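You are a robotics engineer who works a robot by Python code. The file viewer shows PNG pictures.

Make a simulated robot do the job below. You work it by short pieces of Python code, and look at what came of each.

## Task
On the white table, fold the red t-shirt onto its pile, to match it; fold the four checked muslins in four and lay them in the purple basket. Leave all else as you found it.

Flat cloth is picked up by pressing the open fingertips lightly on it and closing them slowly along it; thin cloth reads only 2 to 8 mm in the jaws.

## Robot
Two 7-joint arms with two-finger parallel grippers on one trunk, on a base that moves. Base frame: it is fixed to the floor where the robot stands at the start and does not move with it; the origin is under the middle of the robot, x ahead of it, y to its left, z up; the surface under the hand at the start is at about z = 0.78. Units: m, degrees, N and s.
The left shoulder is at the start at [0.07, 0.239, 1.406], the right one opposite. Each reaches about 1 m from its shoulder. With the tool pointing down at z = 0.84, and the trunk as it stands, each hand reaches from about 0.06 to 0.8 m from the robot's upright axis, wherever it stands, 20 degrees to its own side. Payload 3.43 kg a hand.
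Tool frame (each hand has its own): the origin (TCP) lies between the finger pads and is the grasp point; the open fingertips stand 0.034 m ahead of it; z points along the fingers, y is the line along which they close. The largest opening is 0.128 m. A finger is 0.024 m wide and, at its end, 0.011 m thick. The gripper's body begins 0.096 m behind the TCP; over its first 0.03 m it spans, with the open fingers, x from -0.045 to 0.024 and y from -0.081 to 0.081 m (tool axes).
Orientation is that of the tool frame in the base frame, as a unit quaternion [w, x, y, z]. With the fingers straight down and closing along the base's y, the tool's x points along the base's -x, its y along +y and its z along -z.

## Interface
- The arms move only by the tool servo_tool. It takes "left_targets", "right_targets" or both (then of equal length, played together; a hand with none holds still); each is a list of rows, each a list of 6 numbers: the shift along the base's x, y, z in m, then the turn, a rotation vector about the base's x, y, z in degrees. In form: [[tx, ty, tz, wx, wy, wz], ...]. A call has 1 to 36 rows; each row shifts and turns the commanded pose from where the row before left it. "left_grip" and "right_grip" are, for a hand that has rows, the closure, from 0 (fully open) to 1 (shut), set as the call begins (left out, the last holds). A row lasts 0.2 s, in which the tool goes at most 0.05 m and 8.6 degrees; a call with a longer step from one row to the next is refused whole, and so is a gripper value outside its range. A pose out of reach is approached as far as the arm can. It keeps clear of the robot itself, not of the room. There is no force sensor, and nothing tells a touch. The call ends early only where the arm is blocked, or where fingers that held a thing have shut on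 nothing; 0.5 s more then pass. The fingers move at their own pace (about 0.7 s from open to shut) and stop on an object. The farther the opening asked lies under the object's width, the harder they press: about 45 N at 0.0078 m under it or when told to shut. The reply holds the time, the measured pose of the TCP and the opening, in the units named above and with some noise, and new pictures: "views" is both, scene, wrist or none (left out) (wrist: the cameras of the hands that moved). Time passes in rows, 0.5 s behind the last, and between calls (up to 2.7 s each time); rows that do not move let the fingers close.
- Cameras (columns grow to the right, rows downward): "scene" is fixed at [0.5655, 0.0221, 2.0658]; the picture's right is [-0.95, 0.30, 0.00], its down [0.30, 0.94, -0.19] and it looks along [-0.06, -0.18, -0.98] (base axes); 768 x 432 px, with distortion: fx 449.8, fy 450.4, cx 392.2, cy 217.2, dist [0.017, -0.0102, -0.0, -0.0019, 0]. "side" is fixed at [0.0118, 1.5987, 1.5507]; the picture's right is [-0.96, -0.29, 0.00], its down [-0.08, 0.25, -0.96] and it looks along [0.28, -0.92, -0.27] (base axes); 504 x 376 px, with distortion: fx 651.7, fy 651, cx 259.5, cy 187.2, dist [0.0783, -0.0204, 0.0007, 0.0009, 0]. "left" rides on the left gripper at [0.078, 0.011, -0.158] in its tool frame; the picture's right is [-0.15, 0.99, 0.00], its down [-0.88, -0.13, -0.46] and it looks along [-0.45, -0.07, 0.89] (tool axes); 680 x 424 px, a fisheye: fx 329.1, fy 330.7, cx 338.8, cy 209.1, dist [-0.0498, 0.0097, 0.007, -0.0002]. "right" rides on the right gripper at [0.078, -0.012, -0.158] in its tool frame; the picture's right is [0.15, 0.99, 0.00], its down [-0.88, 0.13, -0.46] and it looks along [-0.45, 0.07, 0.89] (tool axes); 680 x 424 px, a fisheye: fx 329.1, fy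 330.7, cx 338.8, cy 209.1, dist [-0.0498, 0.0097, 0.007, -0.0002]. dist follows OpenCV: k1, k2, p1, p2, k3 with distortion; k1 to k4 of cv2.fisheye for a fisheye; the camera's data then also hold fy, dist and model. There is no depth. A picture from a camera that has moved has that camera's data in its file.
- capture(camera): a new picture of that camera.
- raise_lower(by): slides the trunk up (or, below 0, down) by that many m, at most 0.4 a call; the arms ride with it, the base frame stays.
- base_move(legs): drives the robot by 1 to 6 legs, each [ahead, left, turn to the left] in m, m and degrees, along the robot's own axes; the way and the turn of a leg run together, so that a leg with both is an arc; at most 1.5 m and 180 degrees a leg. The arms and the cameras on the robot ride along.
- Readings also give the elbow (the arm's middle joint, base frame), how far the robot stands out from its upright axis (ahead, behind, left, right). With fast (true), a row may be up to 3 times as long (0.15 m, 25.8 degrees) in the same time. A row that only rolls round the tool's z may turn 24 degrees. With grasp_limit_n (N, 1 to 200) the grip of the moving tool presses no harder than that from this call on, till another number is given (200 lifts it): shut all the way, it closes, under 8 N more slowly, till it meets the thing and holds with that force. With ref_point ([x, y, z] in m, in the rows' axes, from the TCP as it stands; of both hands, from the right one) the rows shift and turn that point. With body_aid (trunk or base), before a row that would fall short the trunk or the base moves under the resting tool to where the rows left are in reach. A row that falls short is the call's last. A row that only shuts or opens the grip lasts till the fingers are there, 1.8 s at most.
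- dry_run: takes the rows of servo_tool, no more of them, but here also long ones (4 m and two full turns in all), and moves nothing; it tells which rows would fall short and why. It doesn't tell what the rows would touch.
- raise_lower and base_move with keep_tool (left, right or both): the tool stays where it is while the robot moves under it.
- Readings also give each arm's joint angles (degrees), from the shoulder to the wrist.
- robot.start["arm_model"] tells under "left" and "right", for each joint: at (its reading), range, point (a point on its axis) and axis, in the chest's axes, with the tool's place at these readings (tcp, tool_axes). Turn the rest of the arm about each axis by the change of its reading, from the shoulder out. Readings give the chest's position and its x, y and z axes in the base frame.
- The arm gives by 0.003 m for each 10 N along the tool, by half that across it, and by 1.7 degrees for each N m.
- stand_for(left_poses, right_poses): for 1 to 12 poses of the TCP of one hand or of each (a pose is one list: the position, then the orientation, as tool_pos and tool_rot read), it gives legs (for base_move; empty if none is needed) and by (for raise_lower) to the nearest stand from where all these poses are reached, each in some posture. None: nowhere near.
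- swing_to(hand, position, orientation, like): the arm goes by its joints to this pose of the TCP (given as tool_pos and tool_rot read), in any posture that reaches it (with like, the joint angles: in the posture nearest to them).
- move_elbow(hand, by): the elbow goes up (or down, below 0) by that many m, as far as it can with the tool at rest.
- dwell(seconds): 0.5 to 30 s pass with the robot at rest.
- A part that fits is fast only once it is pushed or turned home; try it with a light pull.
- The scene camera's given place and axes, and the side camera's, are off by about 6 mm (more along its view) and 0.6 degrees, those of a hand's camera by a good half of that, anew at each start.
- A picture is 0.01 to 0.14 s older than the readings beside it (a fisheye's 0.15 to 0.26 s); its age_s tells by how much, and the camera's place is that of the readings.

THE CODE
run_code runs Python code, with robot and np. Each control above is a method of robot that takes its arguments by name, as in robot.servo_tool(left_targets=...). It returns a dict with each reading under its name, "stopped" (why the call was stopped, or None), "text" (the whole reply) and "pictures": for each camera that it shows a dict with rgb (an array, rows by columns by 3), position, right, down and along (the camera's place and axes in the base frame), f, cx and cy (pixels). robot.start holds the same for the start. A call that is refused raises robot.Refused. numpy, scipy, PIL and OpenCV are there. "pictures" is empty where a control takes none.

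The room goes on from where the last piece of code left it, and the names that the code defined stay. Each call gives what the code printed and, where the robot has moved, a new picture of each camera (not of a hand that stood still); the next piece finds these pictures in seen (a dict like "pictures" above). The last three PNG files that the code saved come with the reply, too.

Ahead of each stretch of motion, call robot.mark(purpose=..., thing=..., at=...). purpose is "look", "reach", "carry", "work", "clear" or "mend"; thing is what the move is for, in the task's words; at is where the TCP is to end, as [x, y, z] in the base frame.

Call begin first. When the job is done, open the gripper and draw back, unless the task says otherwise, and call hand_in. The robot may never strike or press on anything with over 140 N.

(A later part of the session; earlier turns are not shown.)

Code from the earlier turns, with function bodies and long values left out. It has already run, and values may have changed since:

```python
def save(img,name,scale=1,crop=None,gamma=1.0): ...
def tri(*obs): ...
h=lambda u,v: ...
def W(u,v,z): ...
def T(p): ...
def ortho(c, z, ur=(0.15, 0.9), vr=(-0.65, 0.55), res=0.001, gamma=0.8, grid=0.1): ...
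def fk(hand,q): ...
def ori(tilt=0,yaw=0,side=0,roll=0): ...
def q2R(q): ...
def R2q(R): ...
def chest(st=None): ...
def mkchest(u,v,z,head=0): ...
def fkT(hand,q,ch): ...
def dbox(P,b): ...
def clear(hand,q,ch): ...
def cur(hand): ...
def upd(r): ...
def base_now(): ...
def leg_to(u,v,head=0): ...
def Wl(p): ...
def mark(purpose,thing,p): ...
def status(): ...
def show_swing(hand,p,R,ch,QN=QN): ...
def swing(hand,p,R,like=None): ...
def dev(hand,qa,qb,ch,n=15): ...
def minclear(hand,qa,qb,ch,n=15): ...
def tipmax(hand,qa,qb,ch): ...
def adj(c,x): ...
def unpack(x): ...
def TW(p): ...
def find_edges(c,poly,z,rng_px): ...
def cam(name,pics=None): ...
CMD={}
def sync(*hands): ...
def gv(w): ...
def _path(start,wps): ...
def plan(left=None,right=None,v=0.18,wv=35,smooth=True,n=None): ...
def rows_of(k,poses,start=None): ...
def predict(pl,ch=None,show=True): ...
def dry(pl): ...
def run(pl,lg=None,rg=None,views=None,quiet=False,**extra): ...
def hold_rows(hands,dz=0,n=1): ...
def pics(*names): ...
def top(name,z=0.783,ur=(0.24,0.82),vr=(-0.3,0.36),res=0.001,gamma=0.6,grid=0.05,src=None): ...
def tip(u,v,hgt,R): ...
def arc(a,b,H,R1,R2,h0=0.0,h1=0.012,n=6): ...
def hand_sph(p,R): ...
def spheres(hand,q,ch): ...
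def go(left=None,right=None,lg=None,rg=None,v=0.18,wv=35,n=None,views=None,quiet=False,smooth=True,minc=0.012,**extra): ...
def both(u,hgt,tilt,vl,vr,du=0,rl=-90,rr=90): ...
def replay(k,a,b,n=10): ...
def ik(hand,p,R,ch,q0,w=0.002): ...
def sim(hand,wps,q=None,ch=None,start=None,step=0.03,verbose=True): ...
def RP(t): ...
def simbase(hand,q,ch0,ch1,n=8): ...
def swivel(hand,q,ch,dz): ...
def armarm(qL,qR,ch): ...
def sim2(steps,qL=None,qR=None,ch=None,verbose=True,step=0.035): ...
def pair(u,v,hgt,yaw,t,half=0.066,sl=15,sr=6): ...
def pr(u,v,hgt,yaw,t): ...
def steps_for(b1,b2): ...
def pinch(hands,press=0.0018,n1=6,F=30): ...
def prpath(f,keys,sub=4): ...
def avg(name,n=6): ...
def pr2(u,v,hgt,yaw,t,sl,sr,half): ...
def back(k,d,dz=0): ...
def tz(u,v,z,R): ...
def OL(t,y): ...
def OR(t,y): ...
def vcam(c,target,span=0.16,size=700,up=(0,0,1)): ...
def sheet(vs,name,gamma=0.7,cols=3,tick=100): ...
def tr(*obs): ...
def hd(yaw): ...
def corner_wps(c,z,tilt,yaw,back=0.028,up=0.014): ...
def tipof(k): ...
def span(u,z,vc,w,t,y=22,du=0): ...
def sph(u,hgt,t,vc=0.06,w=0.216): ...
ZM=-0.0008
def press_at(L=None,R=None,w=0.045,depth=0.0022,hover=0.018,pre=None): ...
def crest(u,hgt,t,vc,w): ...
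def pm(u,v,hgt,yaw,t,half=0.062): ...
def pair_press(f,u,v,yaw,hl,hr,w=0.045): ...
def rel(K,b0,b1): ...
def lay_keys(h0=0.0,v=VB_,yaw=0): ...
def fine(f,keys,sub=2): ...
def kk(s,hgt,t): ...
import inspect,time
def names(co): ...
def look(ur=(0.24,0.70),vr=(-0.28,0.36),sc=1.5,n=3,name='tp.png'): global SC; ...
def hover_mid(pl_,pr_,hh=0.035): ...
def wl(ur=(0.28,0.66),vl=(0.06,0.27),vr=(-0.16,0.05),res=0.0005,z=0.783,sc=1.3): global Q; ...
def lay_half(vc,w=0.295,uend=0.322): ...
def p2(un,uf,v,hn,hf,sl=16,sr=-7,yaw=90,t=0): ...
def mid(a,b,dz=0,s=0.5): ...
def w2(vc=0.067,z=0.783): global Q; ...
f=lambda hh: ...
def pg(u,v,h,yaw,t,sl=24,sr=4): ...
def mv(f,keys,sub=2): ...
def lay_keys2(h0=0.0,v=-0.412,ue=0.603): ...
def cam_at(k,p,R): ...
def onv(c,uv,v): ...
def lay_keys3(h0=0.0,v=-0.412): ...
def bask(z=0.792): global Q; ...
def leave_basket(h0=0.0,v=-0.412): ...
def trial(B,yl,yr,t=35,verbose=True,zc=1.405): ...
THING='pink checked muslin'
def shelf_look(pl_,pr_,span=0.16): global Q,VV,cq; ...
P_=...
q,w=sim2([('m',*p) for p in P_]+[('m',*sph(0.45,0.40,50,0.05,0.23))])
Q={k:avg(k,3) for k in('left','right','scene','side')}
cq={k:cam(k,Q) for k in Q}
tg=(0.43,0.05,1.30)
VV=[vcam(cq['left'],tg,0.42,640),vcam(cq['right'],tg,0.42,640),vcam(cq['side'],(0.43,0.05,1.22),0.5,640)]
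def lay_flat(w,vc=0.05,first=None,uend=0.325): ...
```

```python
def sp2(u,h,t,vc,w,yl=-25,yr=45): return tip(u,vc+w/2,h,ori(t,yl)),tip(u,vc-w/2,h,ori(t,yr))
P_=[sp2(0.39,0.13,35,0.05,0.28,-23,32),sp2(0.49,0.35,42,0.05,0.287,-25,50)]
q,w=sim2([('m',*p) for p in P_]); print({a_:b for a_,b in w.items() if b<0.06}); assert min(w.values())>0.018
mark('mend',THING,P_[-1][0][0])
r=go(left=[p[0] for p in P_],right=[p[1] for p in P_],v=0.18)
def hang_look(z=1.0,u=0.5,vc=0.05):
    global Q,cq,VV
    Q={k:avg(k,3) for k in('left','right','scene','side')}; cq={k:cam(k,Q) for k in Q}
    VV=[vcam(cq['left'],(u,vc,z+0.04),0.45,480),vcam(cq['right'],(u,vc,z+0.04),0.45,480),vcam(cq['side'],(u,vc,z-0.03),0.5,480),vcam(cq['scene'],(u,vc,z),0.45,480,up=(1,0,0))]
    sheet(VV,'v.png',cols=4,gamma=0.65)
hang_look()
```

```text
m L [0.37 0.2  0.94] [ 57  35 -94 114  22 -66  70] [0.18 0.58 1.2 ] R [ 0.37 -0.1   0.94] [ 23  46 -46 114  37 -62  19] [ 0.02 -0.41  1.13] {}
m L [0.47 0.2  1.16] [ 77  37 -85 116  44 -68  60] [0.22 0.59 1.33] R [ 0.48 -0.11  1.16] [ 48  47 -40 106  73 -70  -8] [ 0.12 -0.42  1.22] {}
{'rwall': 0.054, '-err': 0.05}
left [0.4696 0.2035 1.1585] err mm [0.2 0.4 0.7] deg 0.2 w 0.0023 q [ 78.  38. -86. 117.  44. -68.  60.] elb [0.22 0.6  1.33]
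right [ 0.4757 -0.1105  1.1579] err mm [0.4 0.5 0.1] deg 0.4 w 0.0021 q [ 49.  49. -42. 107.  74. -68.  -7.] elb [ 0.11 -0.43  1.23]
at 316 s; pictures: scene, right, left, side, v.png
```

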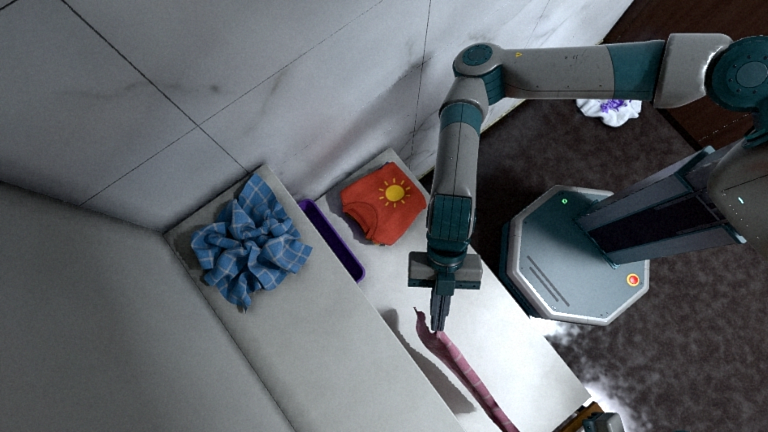

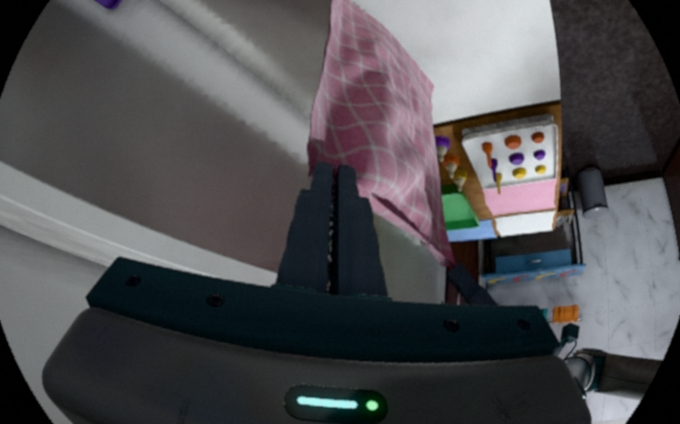

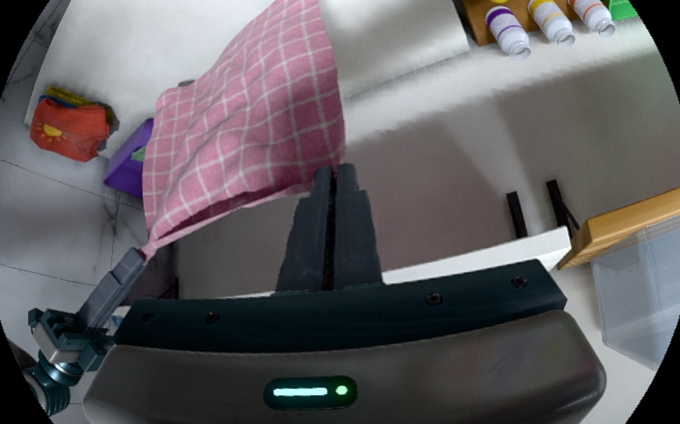

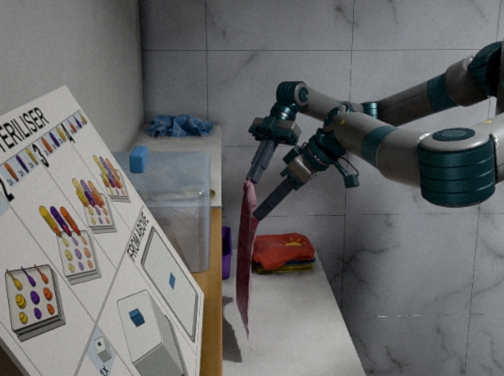

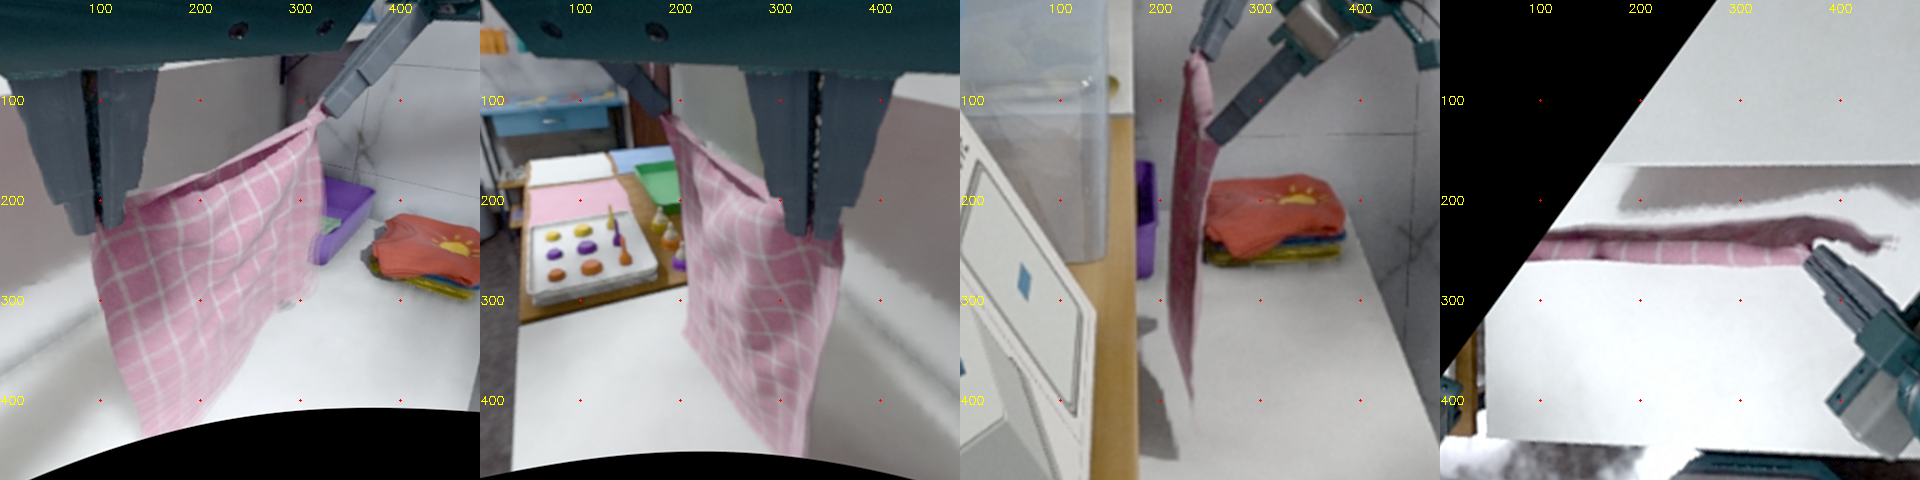

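```python
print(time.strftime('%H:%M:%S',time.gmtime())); status()
def lay_flat(w,vc=0.05,first=None,uend=0.32,yl=-25,yr=45):
    ks=(first or [])+[(0.55,0.325,60,vc,w),(0.585,0.30,64,vc,w),(0.565,0.25,60,vc,w),(0.45,0.125,47,vc+0.004,w),(0.36,0.035,38,vc+0.008,w),(uend,0.010,34,vc+0.01,w)]
    P_=[sp2(*k,yl,yr) for k in ks]
    q,ww=sim2([('m',*p) for p in P_],verbose=False);print({a_:b for a_,b in ww.items() if b<0.06}); assert min(ww.values())>0.018
    return go(left=[p[0] for p in P_],right=[p[1] for p in P_],v=0.18)
mark('mend',THING,sp2(0.32,0.01,34,0.06,0.287)[0][0])
r=lay_flat(0.287)
look(ur=(0.24,0.60),vr=(-0.18,0.28),sc=2.8,n=6)
```

```text
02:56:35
t 314.5 base [-0.197  0.117  0.1  ] chest z 1.406
left [0.4696 0.2035 1.1585] z [ 0.6  -0.29 -0.74] y [ 0.42  0.91 -0.  ] w 0.0023 q [ 78.  38. -86. 117.  44. -68.  60.] elb [0.22 0.6  1.33] {}
right [ 0.4757 -0.1105  1.1579] z [ 0.43  0.52 -0.74] y [-0.77  0.64  0.01] w 0.0021 q [ 49.  49. -42. 107.  74. -68.  -7.] elb [ 0.11 -0.43  1.23] {'shelf': 0.079, 'wall': 0.052}
{'lshelf': 0.042, 'ltray': 0.053, 'rshelf': 0.0, 'rwall': 0.057, '-err': 0.05}
Traceback (most recent call last):
  File "code135", line 8, in <module>
    r=lay_flat(0.287)
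  File "code135", line 5, in lay_flat
    q,ww=sim2([('m',*p) for p in P_],verbose=False);print({a_:b for a_,b in ww.items() if b<0.06}); assert min(ww.values())>0.018
                                                                                                           ^^^^^^^^^^^^^^^^^^^^^^
AssertionError
at 316 s; pictures: none, as the robot has not moved
```

```python
def flat_keys(w,vc,uend,t1,t2,t3,h1=0.32,h2=0.295,uf=0.58): return [(0.535,h1,t1,vc,w),(uf,h2,t2,vc,w),(uf-0.02,0.245,t3,vc,w),(0.45,0.125,48,vc+0.004,w),(0.36,0.035,38,vc+0.008,w),(uend,0.010,34,vc+0.01,w)]
for yr in(45,40):
  for tt in((64,72,66),(68,78,70)):
    q,ww=sim2([('m',*sp2(*k,-25,yr)) for k in flat_keys(0.287,0.05,0.32,*tt)],verbose=False);print(yr,tt,{a_:b for a_,b in ww.items() if b<0.06})
```

```text
45 (64, 72, 66) {'ltray': 0.053, 'rshelf': 0.02, 'rwall': 0.051, '-err': 0.05}
45 (68, 78, 70) {'ltray': 0.053, 'rshelf': 0.033, 'rwall': 0.05, '-err': 0.05}
40 (64, 72, 66) {'ltray': 0.053, 'rshelf': 0.031, 'rwall': 0.052, '-err': 0.05}
40 (68, 78, 70) {'ltray': 0.053, 'rshelf': 0.042, 'rwall': 0.049, '-err': 0.05}
at 316 s; pictures: none, as the robot has not moved
```

```python
def lay_flat(w,vc=0.05,first=None,uend=0.32,yl=-25,yr=43):
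    P_=[sp2(*k,yl,yr) for k in (first or [])+flat_keys(w,vc,uend,65,73,67)]
    q,ww=sim2([('m',*p) for p in P_],verbose=False);print({a_:b for a_,b in ww.items() if b<0.06}); assert min(ww.values())>0.018
    return go(left=[p[0] for p in P_],right=[p[1] for p in P_],v=0.18,wv=42)
mark('mend',THING,sp2(0.32,0.01,34,0.06,0.287)[0][0])
r=lay_flat(0.287)
look(ur=(0.24,0.60),vr=(-0.18,0.28),sc=2.8,n=6)
```

```text
{'ltray': 0.053, 'rshelf': 0.026, 'rwall': 0.051, '-err': 0.05}
clearance {('right', 'shelf'): 0.03}
left [0.3031 0.2119 0.8209] err mm [0.3 0.4 0.2] deg 0.3 w 0.0023 q [ 42.  35. -96. 109.   8. -59.  71.] elb [0.12 0.58 1.13]
right [ 0.3068 -0.096   0.8203] err mm [ 0.7  0.5 -0.4] deg 0.2 w 0.0021 q [ 10.  43. -44. 106.  38. -48.  -0.] elb [-0.05 -0.39  1.09]
at 321 s; pictures: scene, right, left, side, tp.png
```

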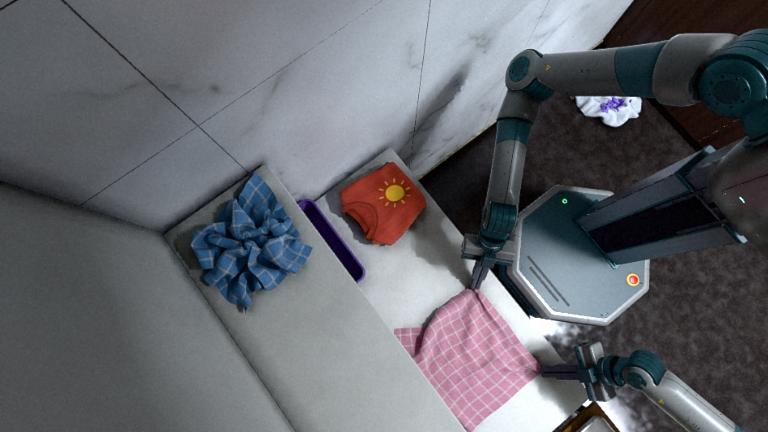

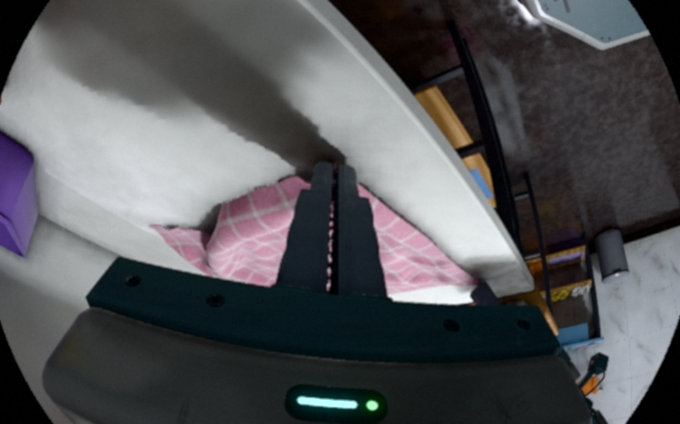

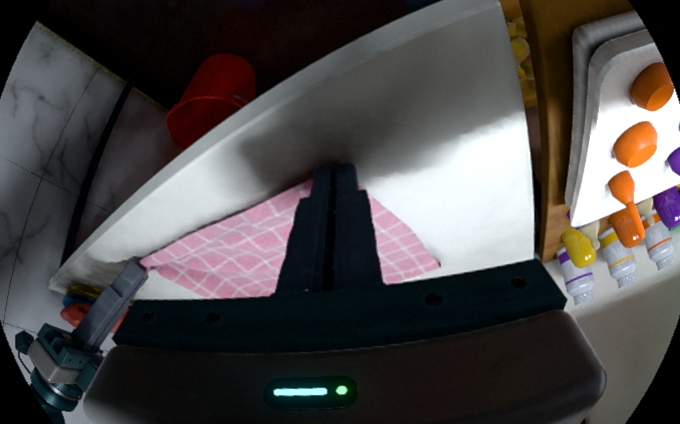

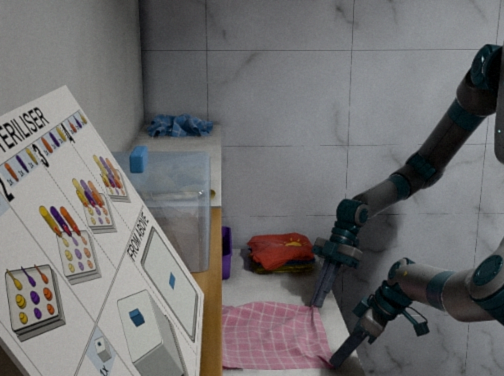

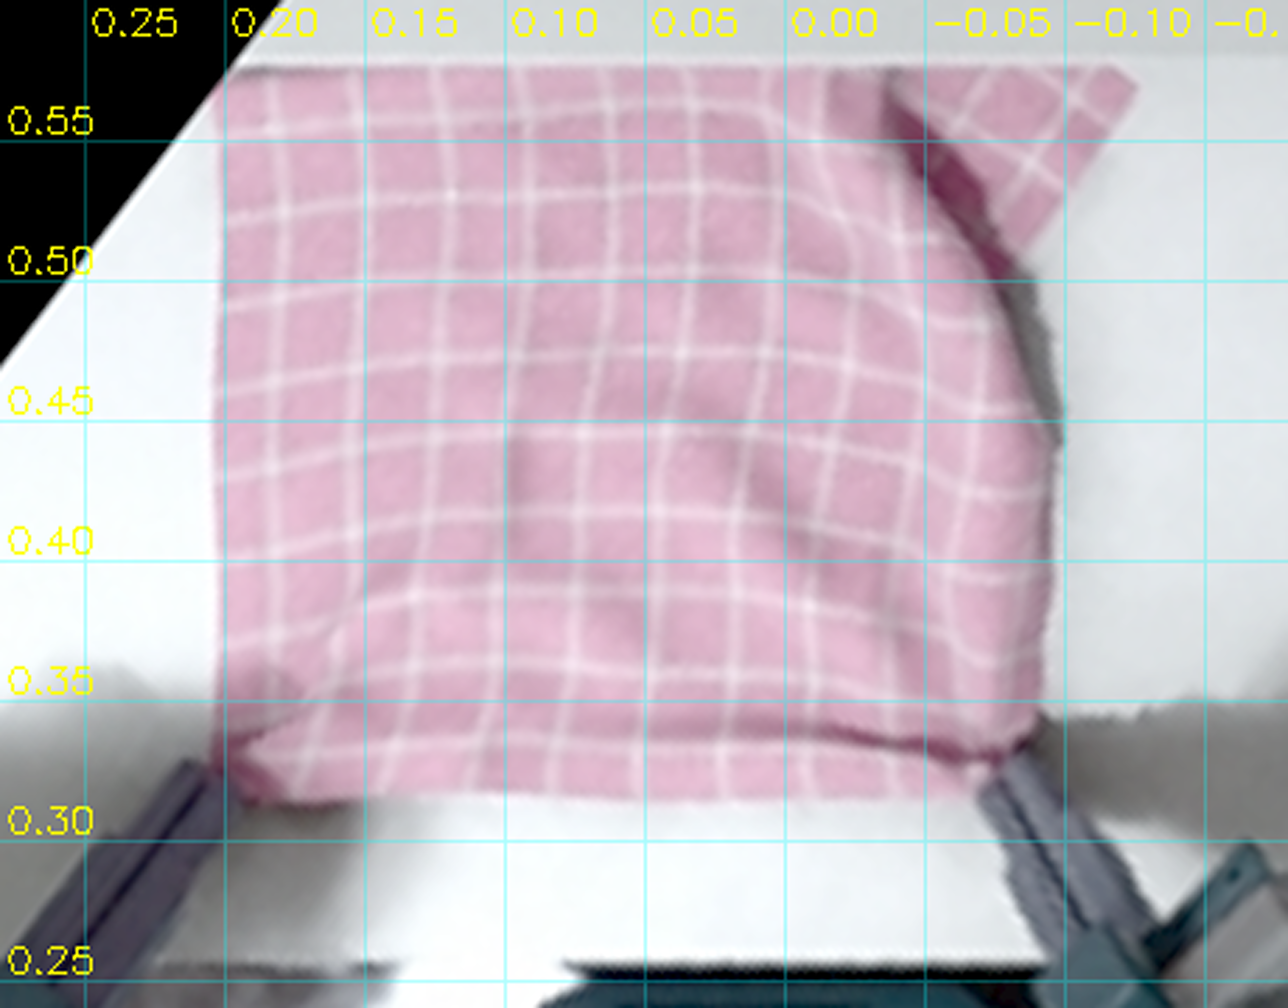

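```python
mark('reach',THING,tip(0.478,0.188,0,ori())[0])
r=hover_mid((0.478,0.188,8),(0.471,-0.066,-10),hh=0.045)
wl(ur=(0.28,0.66),vl=(0.05,0.26),vr=(-0.16,0.05))
Q={k:avg(k,4) for k in('right','scene')}; cq={k:cam(k,Q) for k in Q}
VV=[vcam(cq['right'],(0.46,-0.085,0.79),0.2,640,up=(0,1,0)),vcam(cq['scene'],(0.46,-0.085,0.79),0.2,640,up=(0,1,0))]
sheet(VV,'v.png',cols=2)
```

```text
{'lshelf': 0.056, 'ltray': 0.053, '-err': 0.05}
left [0.478  0.1883 0.8616] err mm [0.  0.3 0.1] deg 0.3 w 0.0452 q [  72.   11. -109.   61.   84.  -62.  -28.] elb [0.27 0.41 1.26]
right [ 0.4714 -0.0656  0.8611] err mm [ 0.4  0.4 -0.4] deg 0.2 w 0.045 q [ 50.  22. -63.  69.  53. -84. -41.] elb [ 0.19 -0.26  1.16]
at 325 s; pictures: scene, right, left, side, w.png, v.png
```

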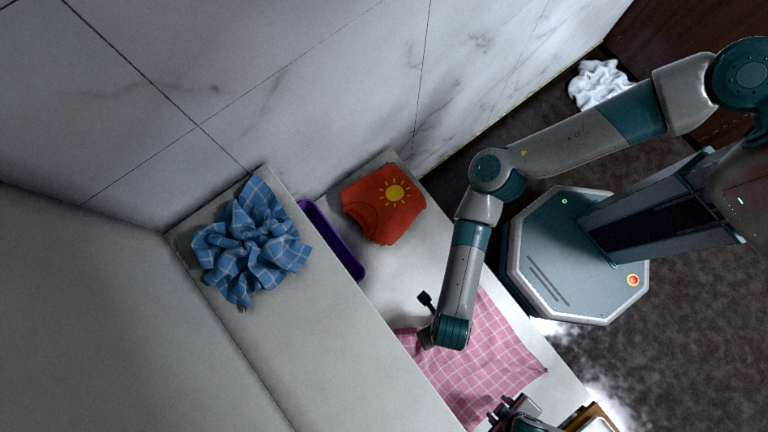

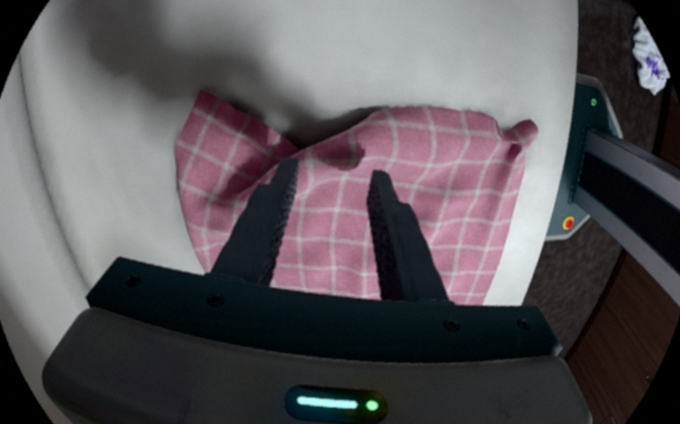

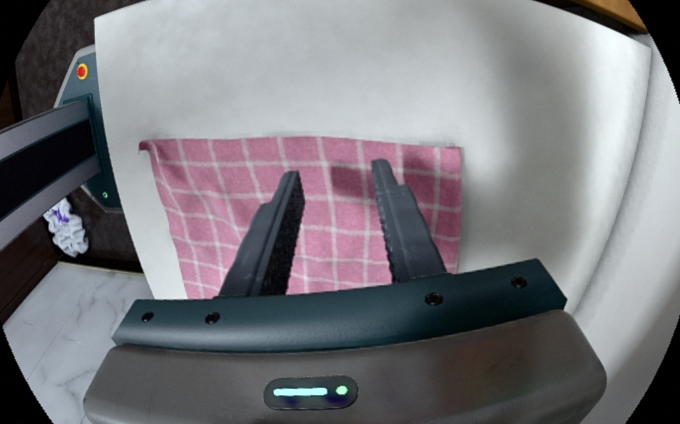

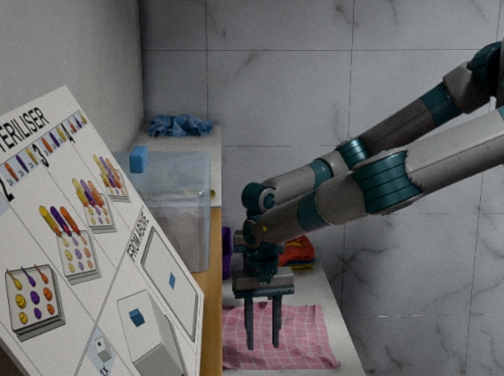

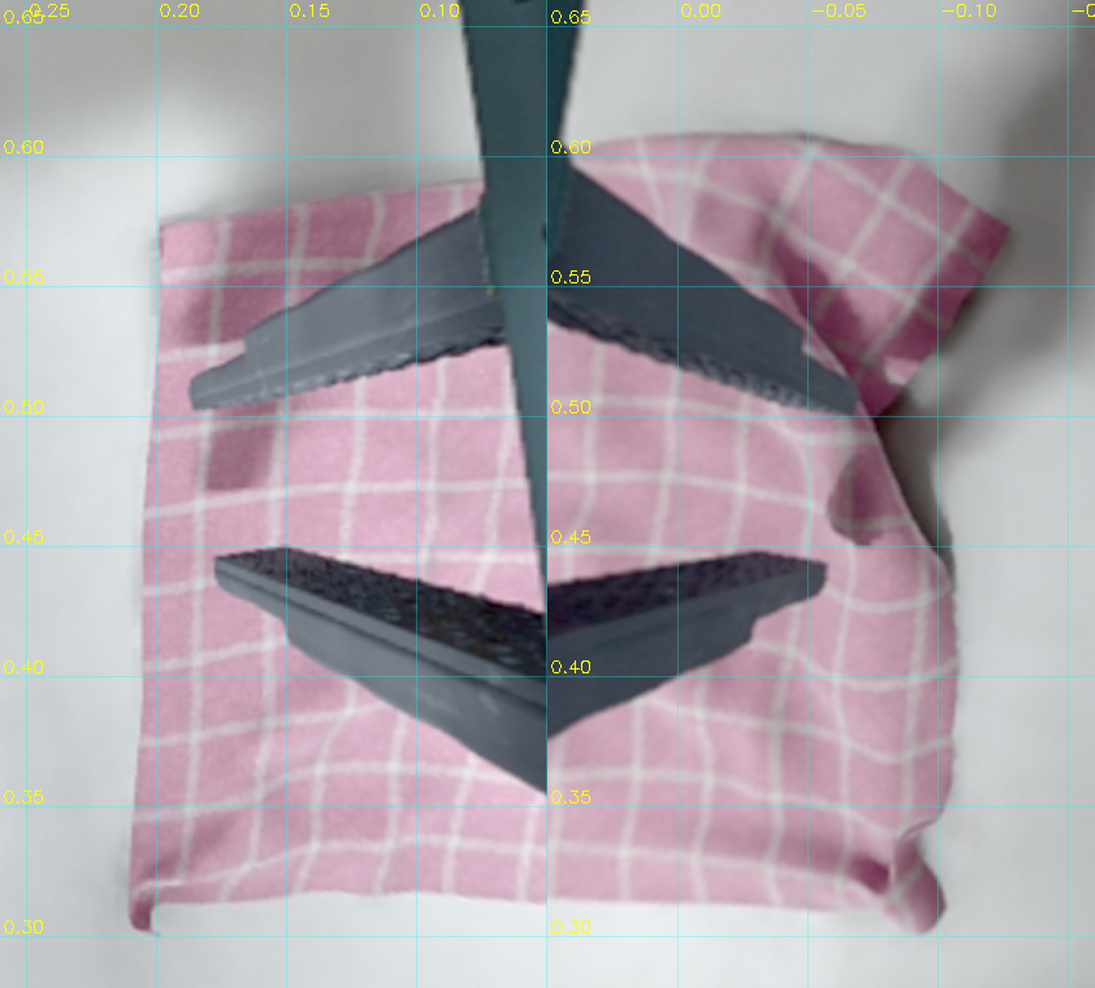

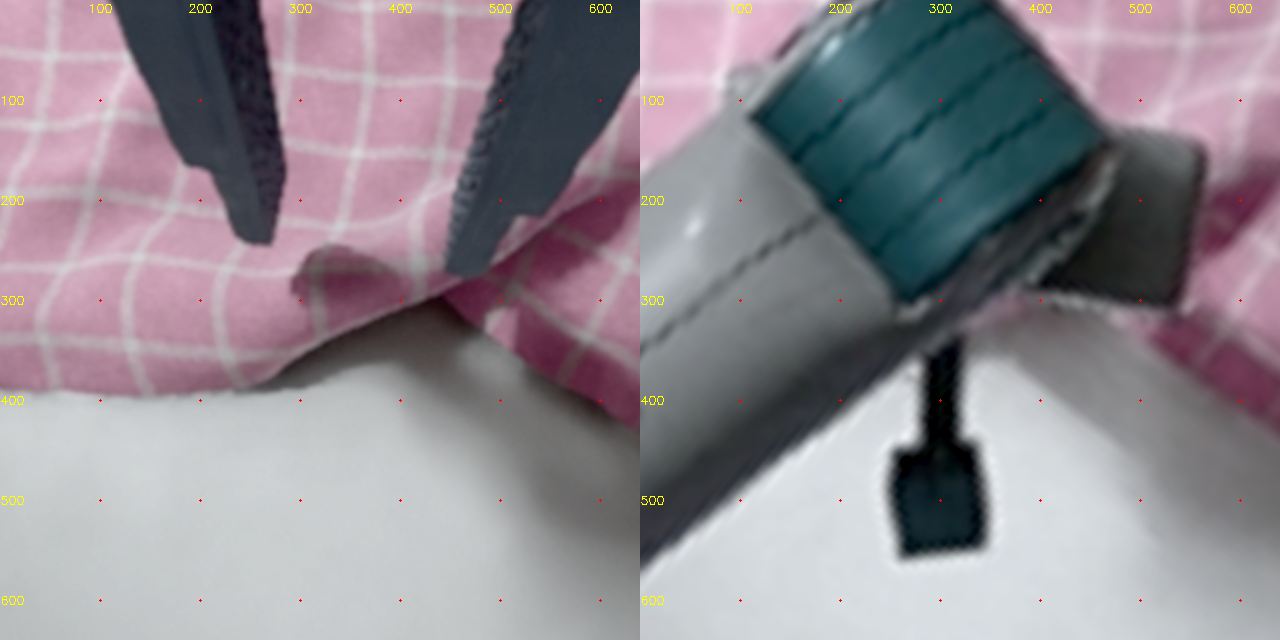

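```python
r=press_at(L=(0.479,0.188,ori(0,7,0,-90)),R=(0.477,-0.061,ori(0,-11,0,90)),hover=0.022,w=0.04)
r=pinch(['left','right'],F=200)
wl(ur=(0.36,0.62),res=0.0004,vl=(0.08,0.25),vr=(-0.14,0.03))
```

```text
left [0.4797 0.1882 0.8153] err mm [0.7 0.2 1.8] deg 0.1 w 0.0403 q [  67.    8. -108.   51.   84.  -59.  -34.] elb [0.26 0.38 1.23]
right [ 0.478  -0.0606  0.8159] err mm [1.  0.4 2.4] deg 0.1 w 0.0399 q [ 48.  18. -64.  59.  51. -78. -44.] elb [ 0.19 -0.23  1.14]
mid [0.0023, 0.0099]
left [0.4798 0.1882 0.8153] err mm [0.8 0.2 0.8] deg 0.3 w 0.0023 q [  67.    8. -108.   51.   84.  -60.  -34.] elb [0.26 0.38 1.23]
right [ 0.4785 -0.0599  0.816 ] err mm [1.5 1.1 0.9] deg 0.1 w 0.003 q [ 49.  18. -64.  59.  51. -78. -44.] elb [ 0.19 -0.23  1.14]
at 331 s; pictures: scene, right, left, side, w.png
```

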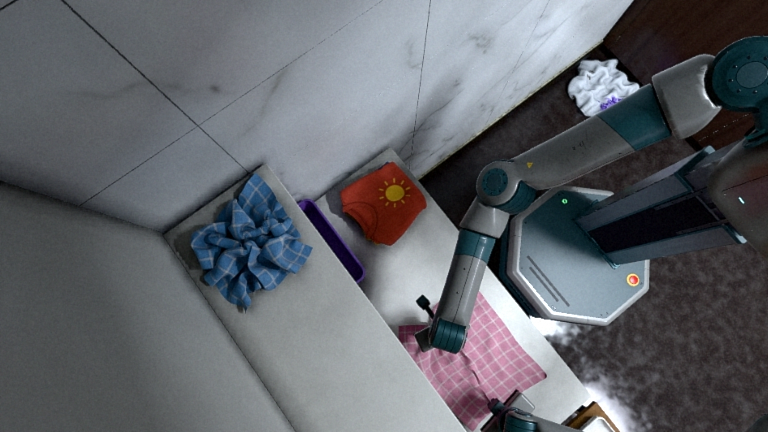

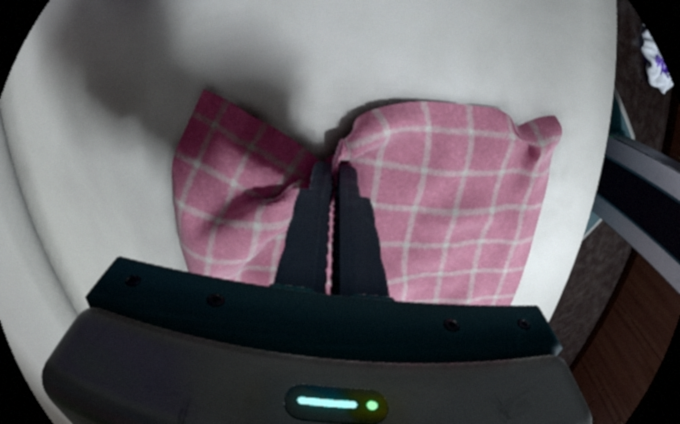

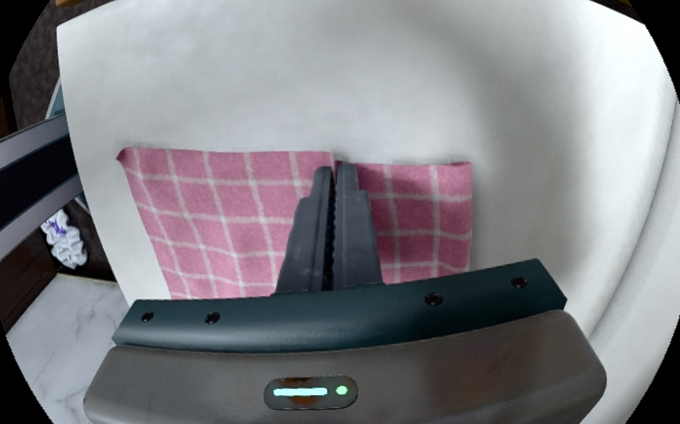

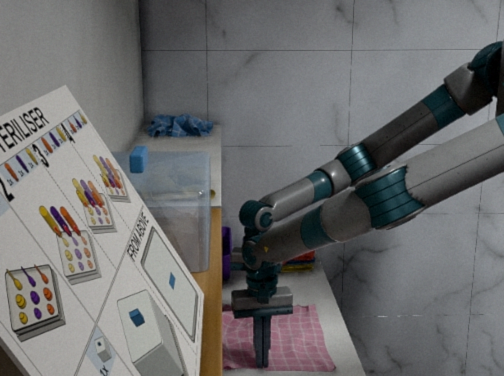

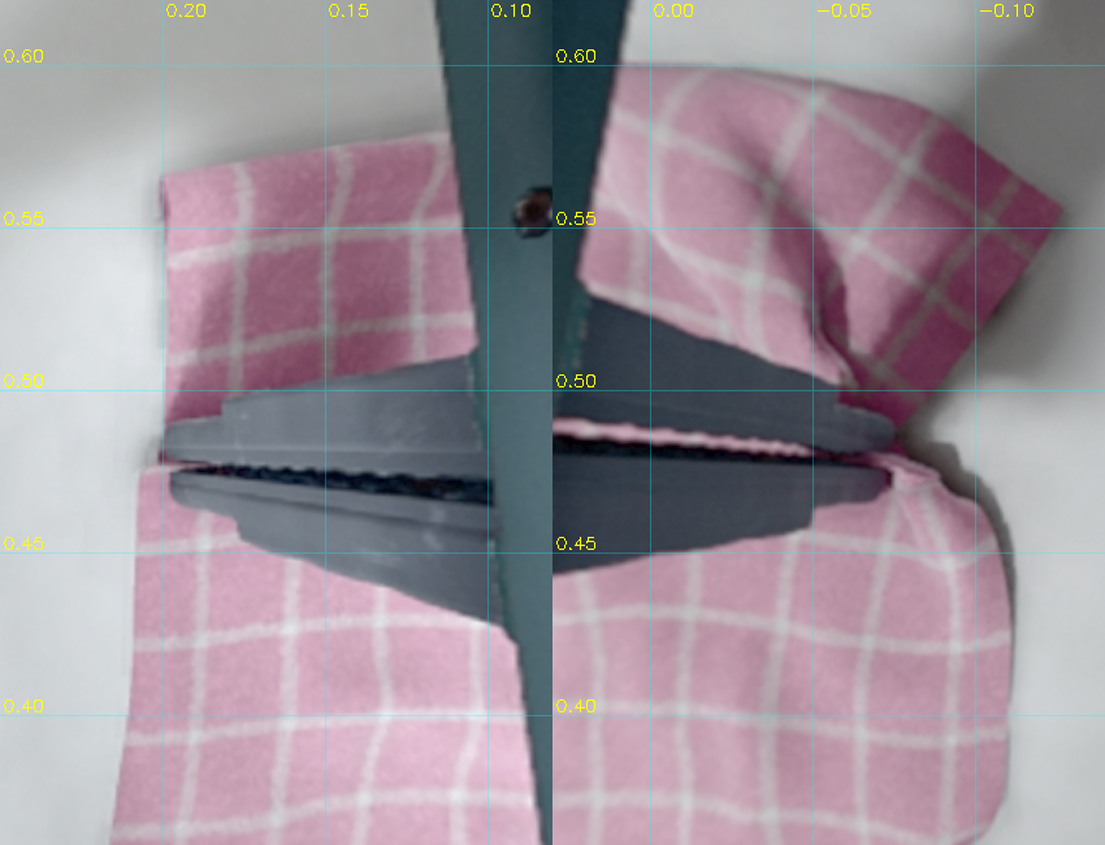

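```python
mark('mend',THING,tip(0.485,-0.078,0,ori())[0])
Rr=ori(0,-11,0,90)
run({'right':[tip(0.477,-0.061,-0.0012,Rr)]*3},rg=0.04,quiet=True,grasp_limit_n=7.5*0+200)
r=go(right=[tip(0.479,-0.064,0.028,Rr),tip(0.484,-0.078,0.032,Rr)],v=0.09)
r=run({'right':[CMD['right']]},rg=0.08)
Q={k:avg(k,3) for k in('right',)}
save(top('right',z=0.783,src=Q,ur=(0.36,0.62),vr=(-0.16,0.03),res=0.0004,grid=0.02),'w.png',scale=1.5)
```

```text
right [ 0.4842 -0.0779  0.8481] err mm [ 0.2  0.1 -0.4] deg 0.2 w 0.0401 q [ 50.  21. -63.  63.  52. -82. -43.] elb [ 0.2  -0.25  1.15]
right [ 0.4846 -0.0777  0.8481] err mm [ 0.6  0.3 -0.4] deg 0.2 w 0.08 q [ 50.  21. -62.  63.  52. -82. -43.] elb [ 0.2  -0.25  1.15]
at 334 s; pictures: scene, right, side, w.png
```

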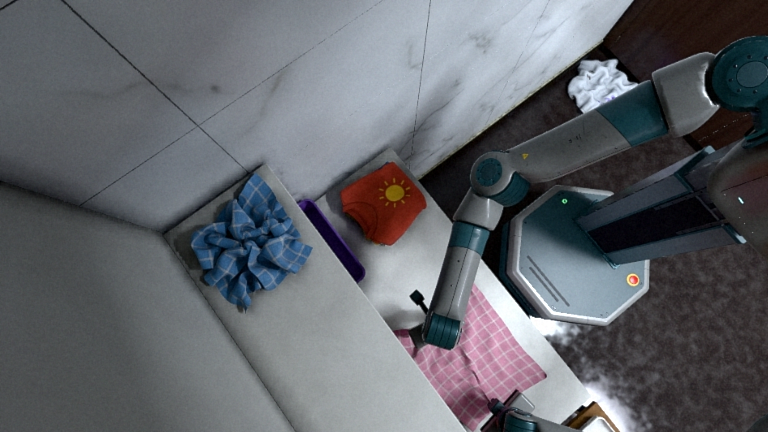

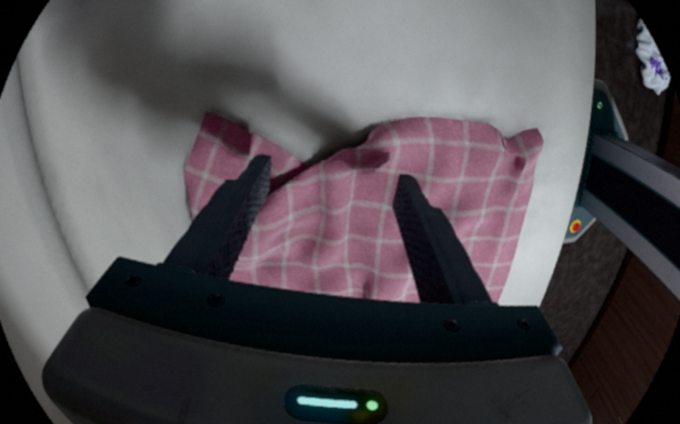

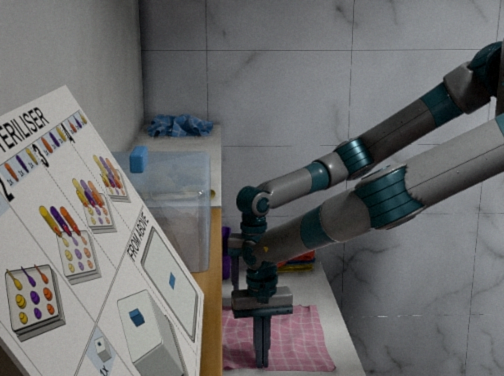

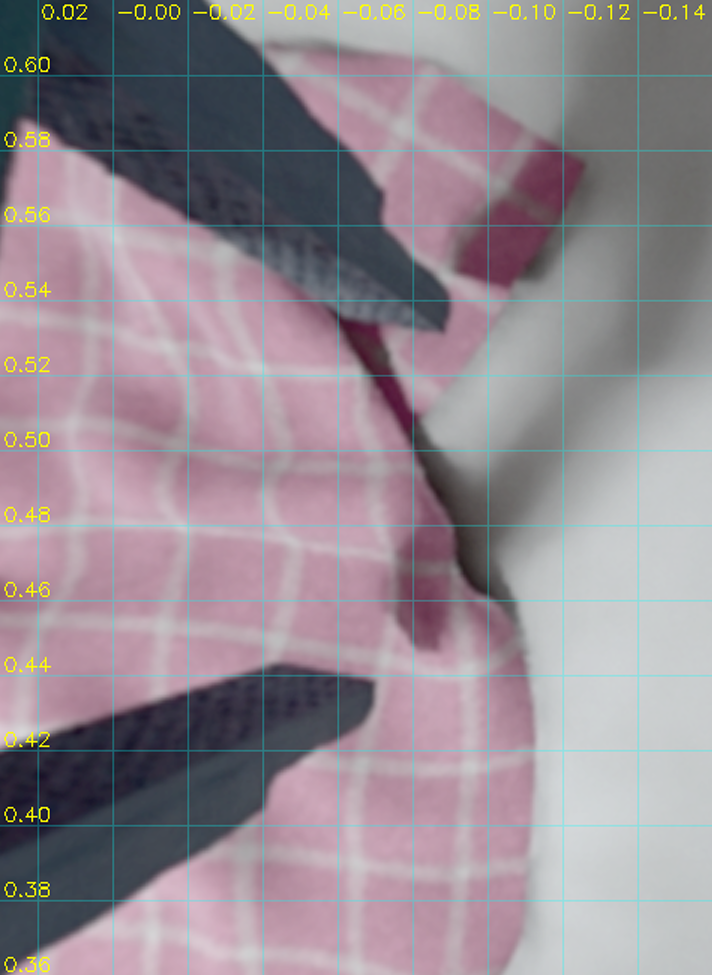

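```python
Rr=ori(0,-4,0,90)
r=go(right=[tip(0.491,-0.088,0.018,Rr),tip(0.491,-0.088,ZM-0.0018,Rr)],rg=0.085,v=[0.08,0.045])
for o in(0.1,0.115,0.128): run(hold_rows(['right'],0,1),rg=o,quiet=True)
r=go(right=[tip(0.487,-0.089,0.032,Rr)],v=0.09)
Q={k:avg(k,3) for k in('right',)}
save(top('right',z=0.783,src=Q,ur=(0.30,0.64),vr=(-0.16,0.05),res=0.0004,grid=0.02),'w.png',scale=1.3)
```

```text
right [ 0.4919 -0.0873  0.8153] err mm [0.9 0.7 1.4] deg 0.2 w 0.0849 q [ 50.  19. -64.  55.  53. -77. -55.] elb [ 0.2  -0.23  1.15]
right [ 0.4876 -0.0891  0.8479] err mm [ 0.6 -0.1 -0.6] deg 0.2 w 0.1279 q [ 50.  22. -63.  62.  53. -81. -52.] elb [ 0.2  -0.25  1.16]
at 338 s; pictures: scene, right, side, w.png
```

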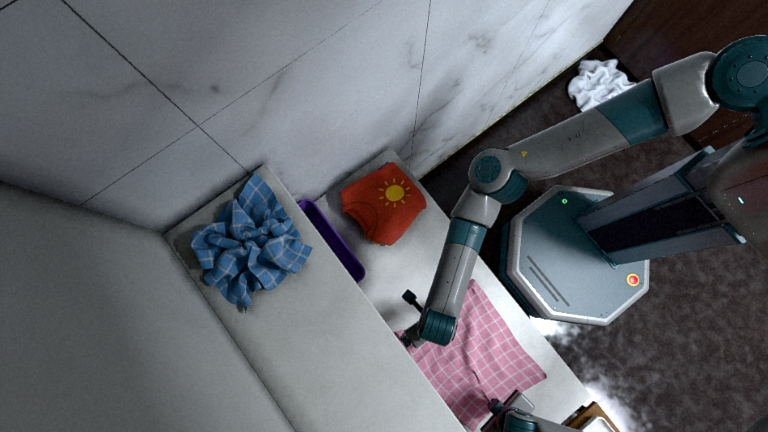

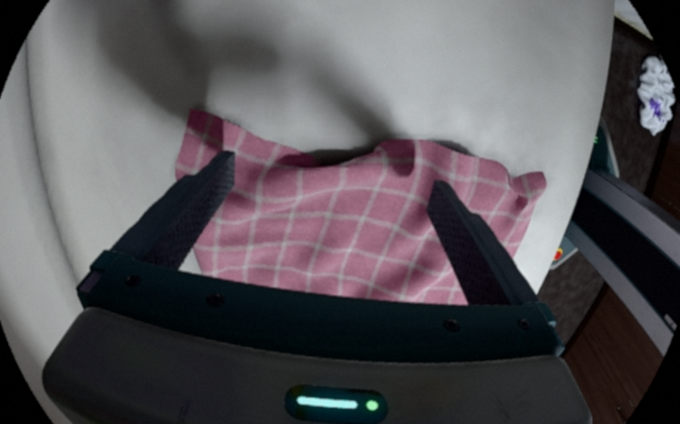

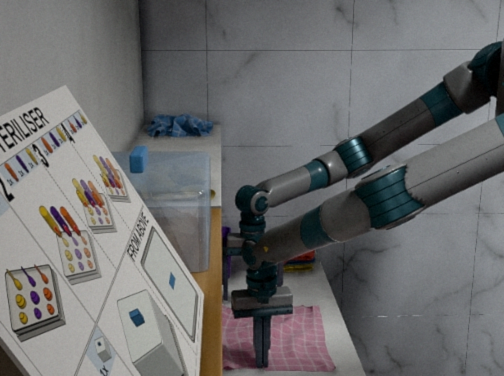

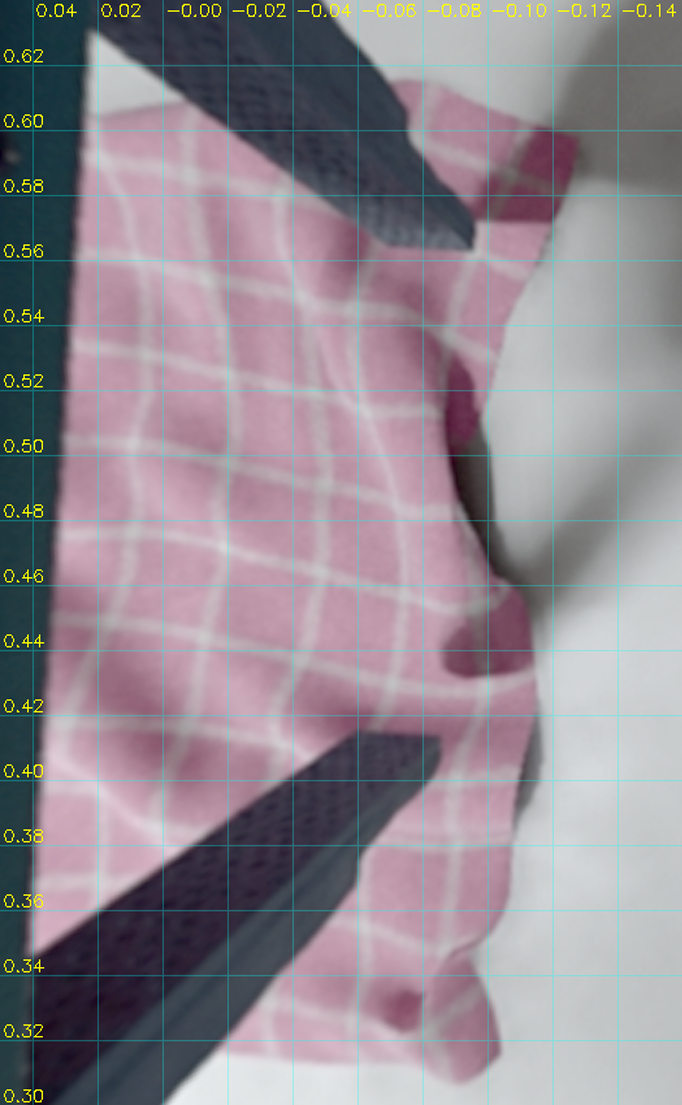

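```python
mark('reach',THING,tip(0.473,-0.067,0,ori())[0])
r=press_at(R=(0.473,-0.067,ori(0,-12,0,90)),hover=0.03,w=0.04)
r=pinch(['right'],F=200)
wl(ur=(0.36,0.62),res=0.0004,vl=(0.08,0.25),vr=(-0.14,0.03))
```

```text
right [ 0.4741 -0.0663  0.8157] err mm [1.1 0.7 2.2] deg 0.1 w 0.0399 q [ 48.  19. -62.  61.  50. -79. -43.] elb [ 0.19 -0.23  1.14]
mid [0.0021]
right [ 0.4738 -0.0664  0.8156] err mm [0.8 0.6 0.7] deg 0.2 w 0.0021 q [ 48.  20. -64.  61.  51. -78. -42.] elb [ 0.19 -0.24  1.14]
at 344 s; pictures: scene, right, side, w.png
```

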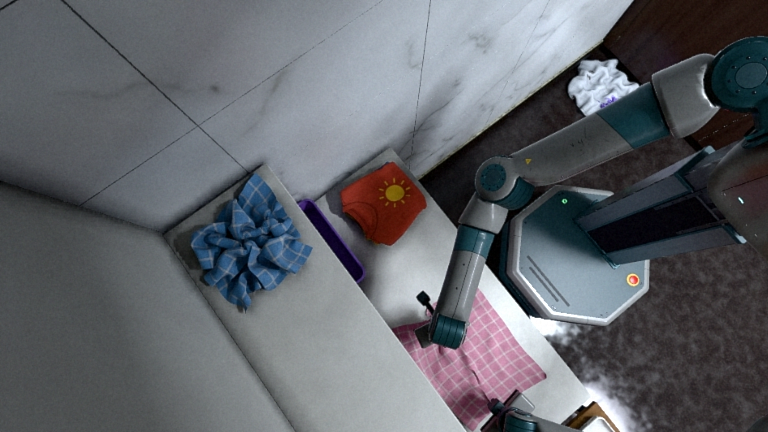

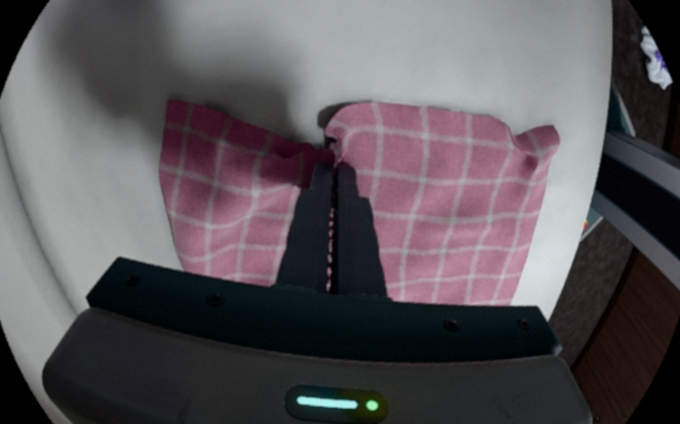

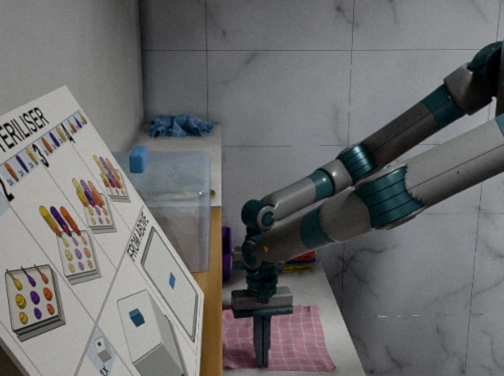

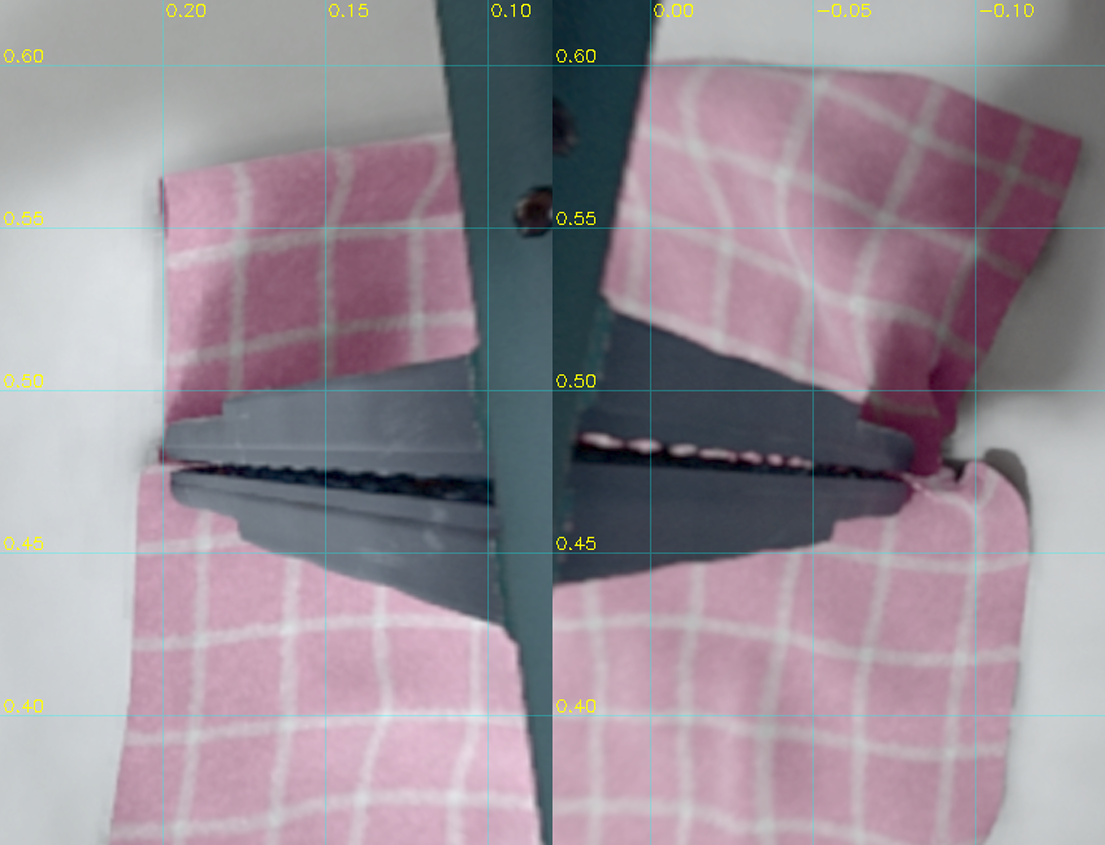

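```python
def lift_half(vc,w0,w,u0):
    a=crest(u0+0.008,0.09,12,vc,(w0+w)/2); b=crest(0.51,0.195,31,vc,w)
    q,ww=sim2([('m',*a),('m',*b)],verbose=False);print({a_:b_ for a_,b_ in ww.items() if b_<0.06}); assert min(ww.values())>0.018
    mark('work',THING,crest(0.322,0.012,44,vc,w)[0][0])
    r=go(left=[a[0],b[0]],right=[a[1],b[1]],v=0.16)
    global Q,cq,VV
    Q={k:avg(k,4) for k in('left','right','side')}; cq={k:cam(k,Q) for k in Q}
    VV=[vcam(cq['left'],(0.51,vc+w/2,0.87),0.2,640,up=(1,0,0)),vcam(cq['right'],(0.51,vc-w/2,0.87),0.2,640,up=(1,0,0)),vcam(cq['side'],(0.52,0.15,0.89),0.26,640)]
    sheet(VV,'v.png',cols=3,gamma=0.6)
lift_half(0.061,0.255,0.265,0.476)
```

```text
{'-err': 0.05}
left [0.4935 0.1936 1.0066] err mm [ 1.1  0.1 -0. ] deg 0.2 w 0.0023 q [  86.   21. -115.   98.   47.  -63.    5.] elb [0.28 0.49 1.36]
right [ 0.4933 -0.0711  1.0067] err mm [0.9 0.4 0.1] deg 0.5 w 0.0021 q [ 50.  35. -63. 103.  33. -81. -32.] elb [ 0.16 -0.34  1.18]
at 348 s; pictures: scene, right, left, side, v.png
```

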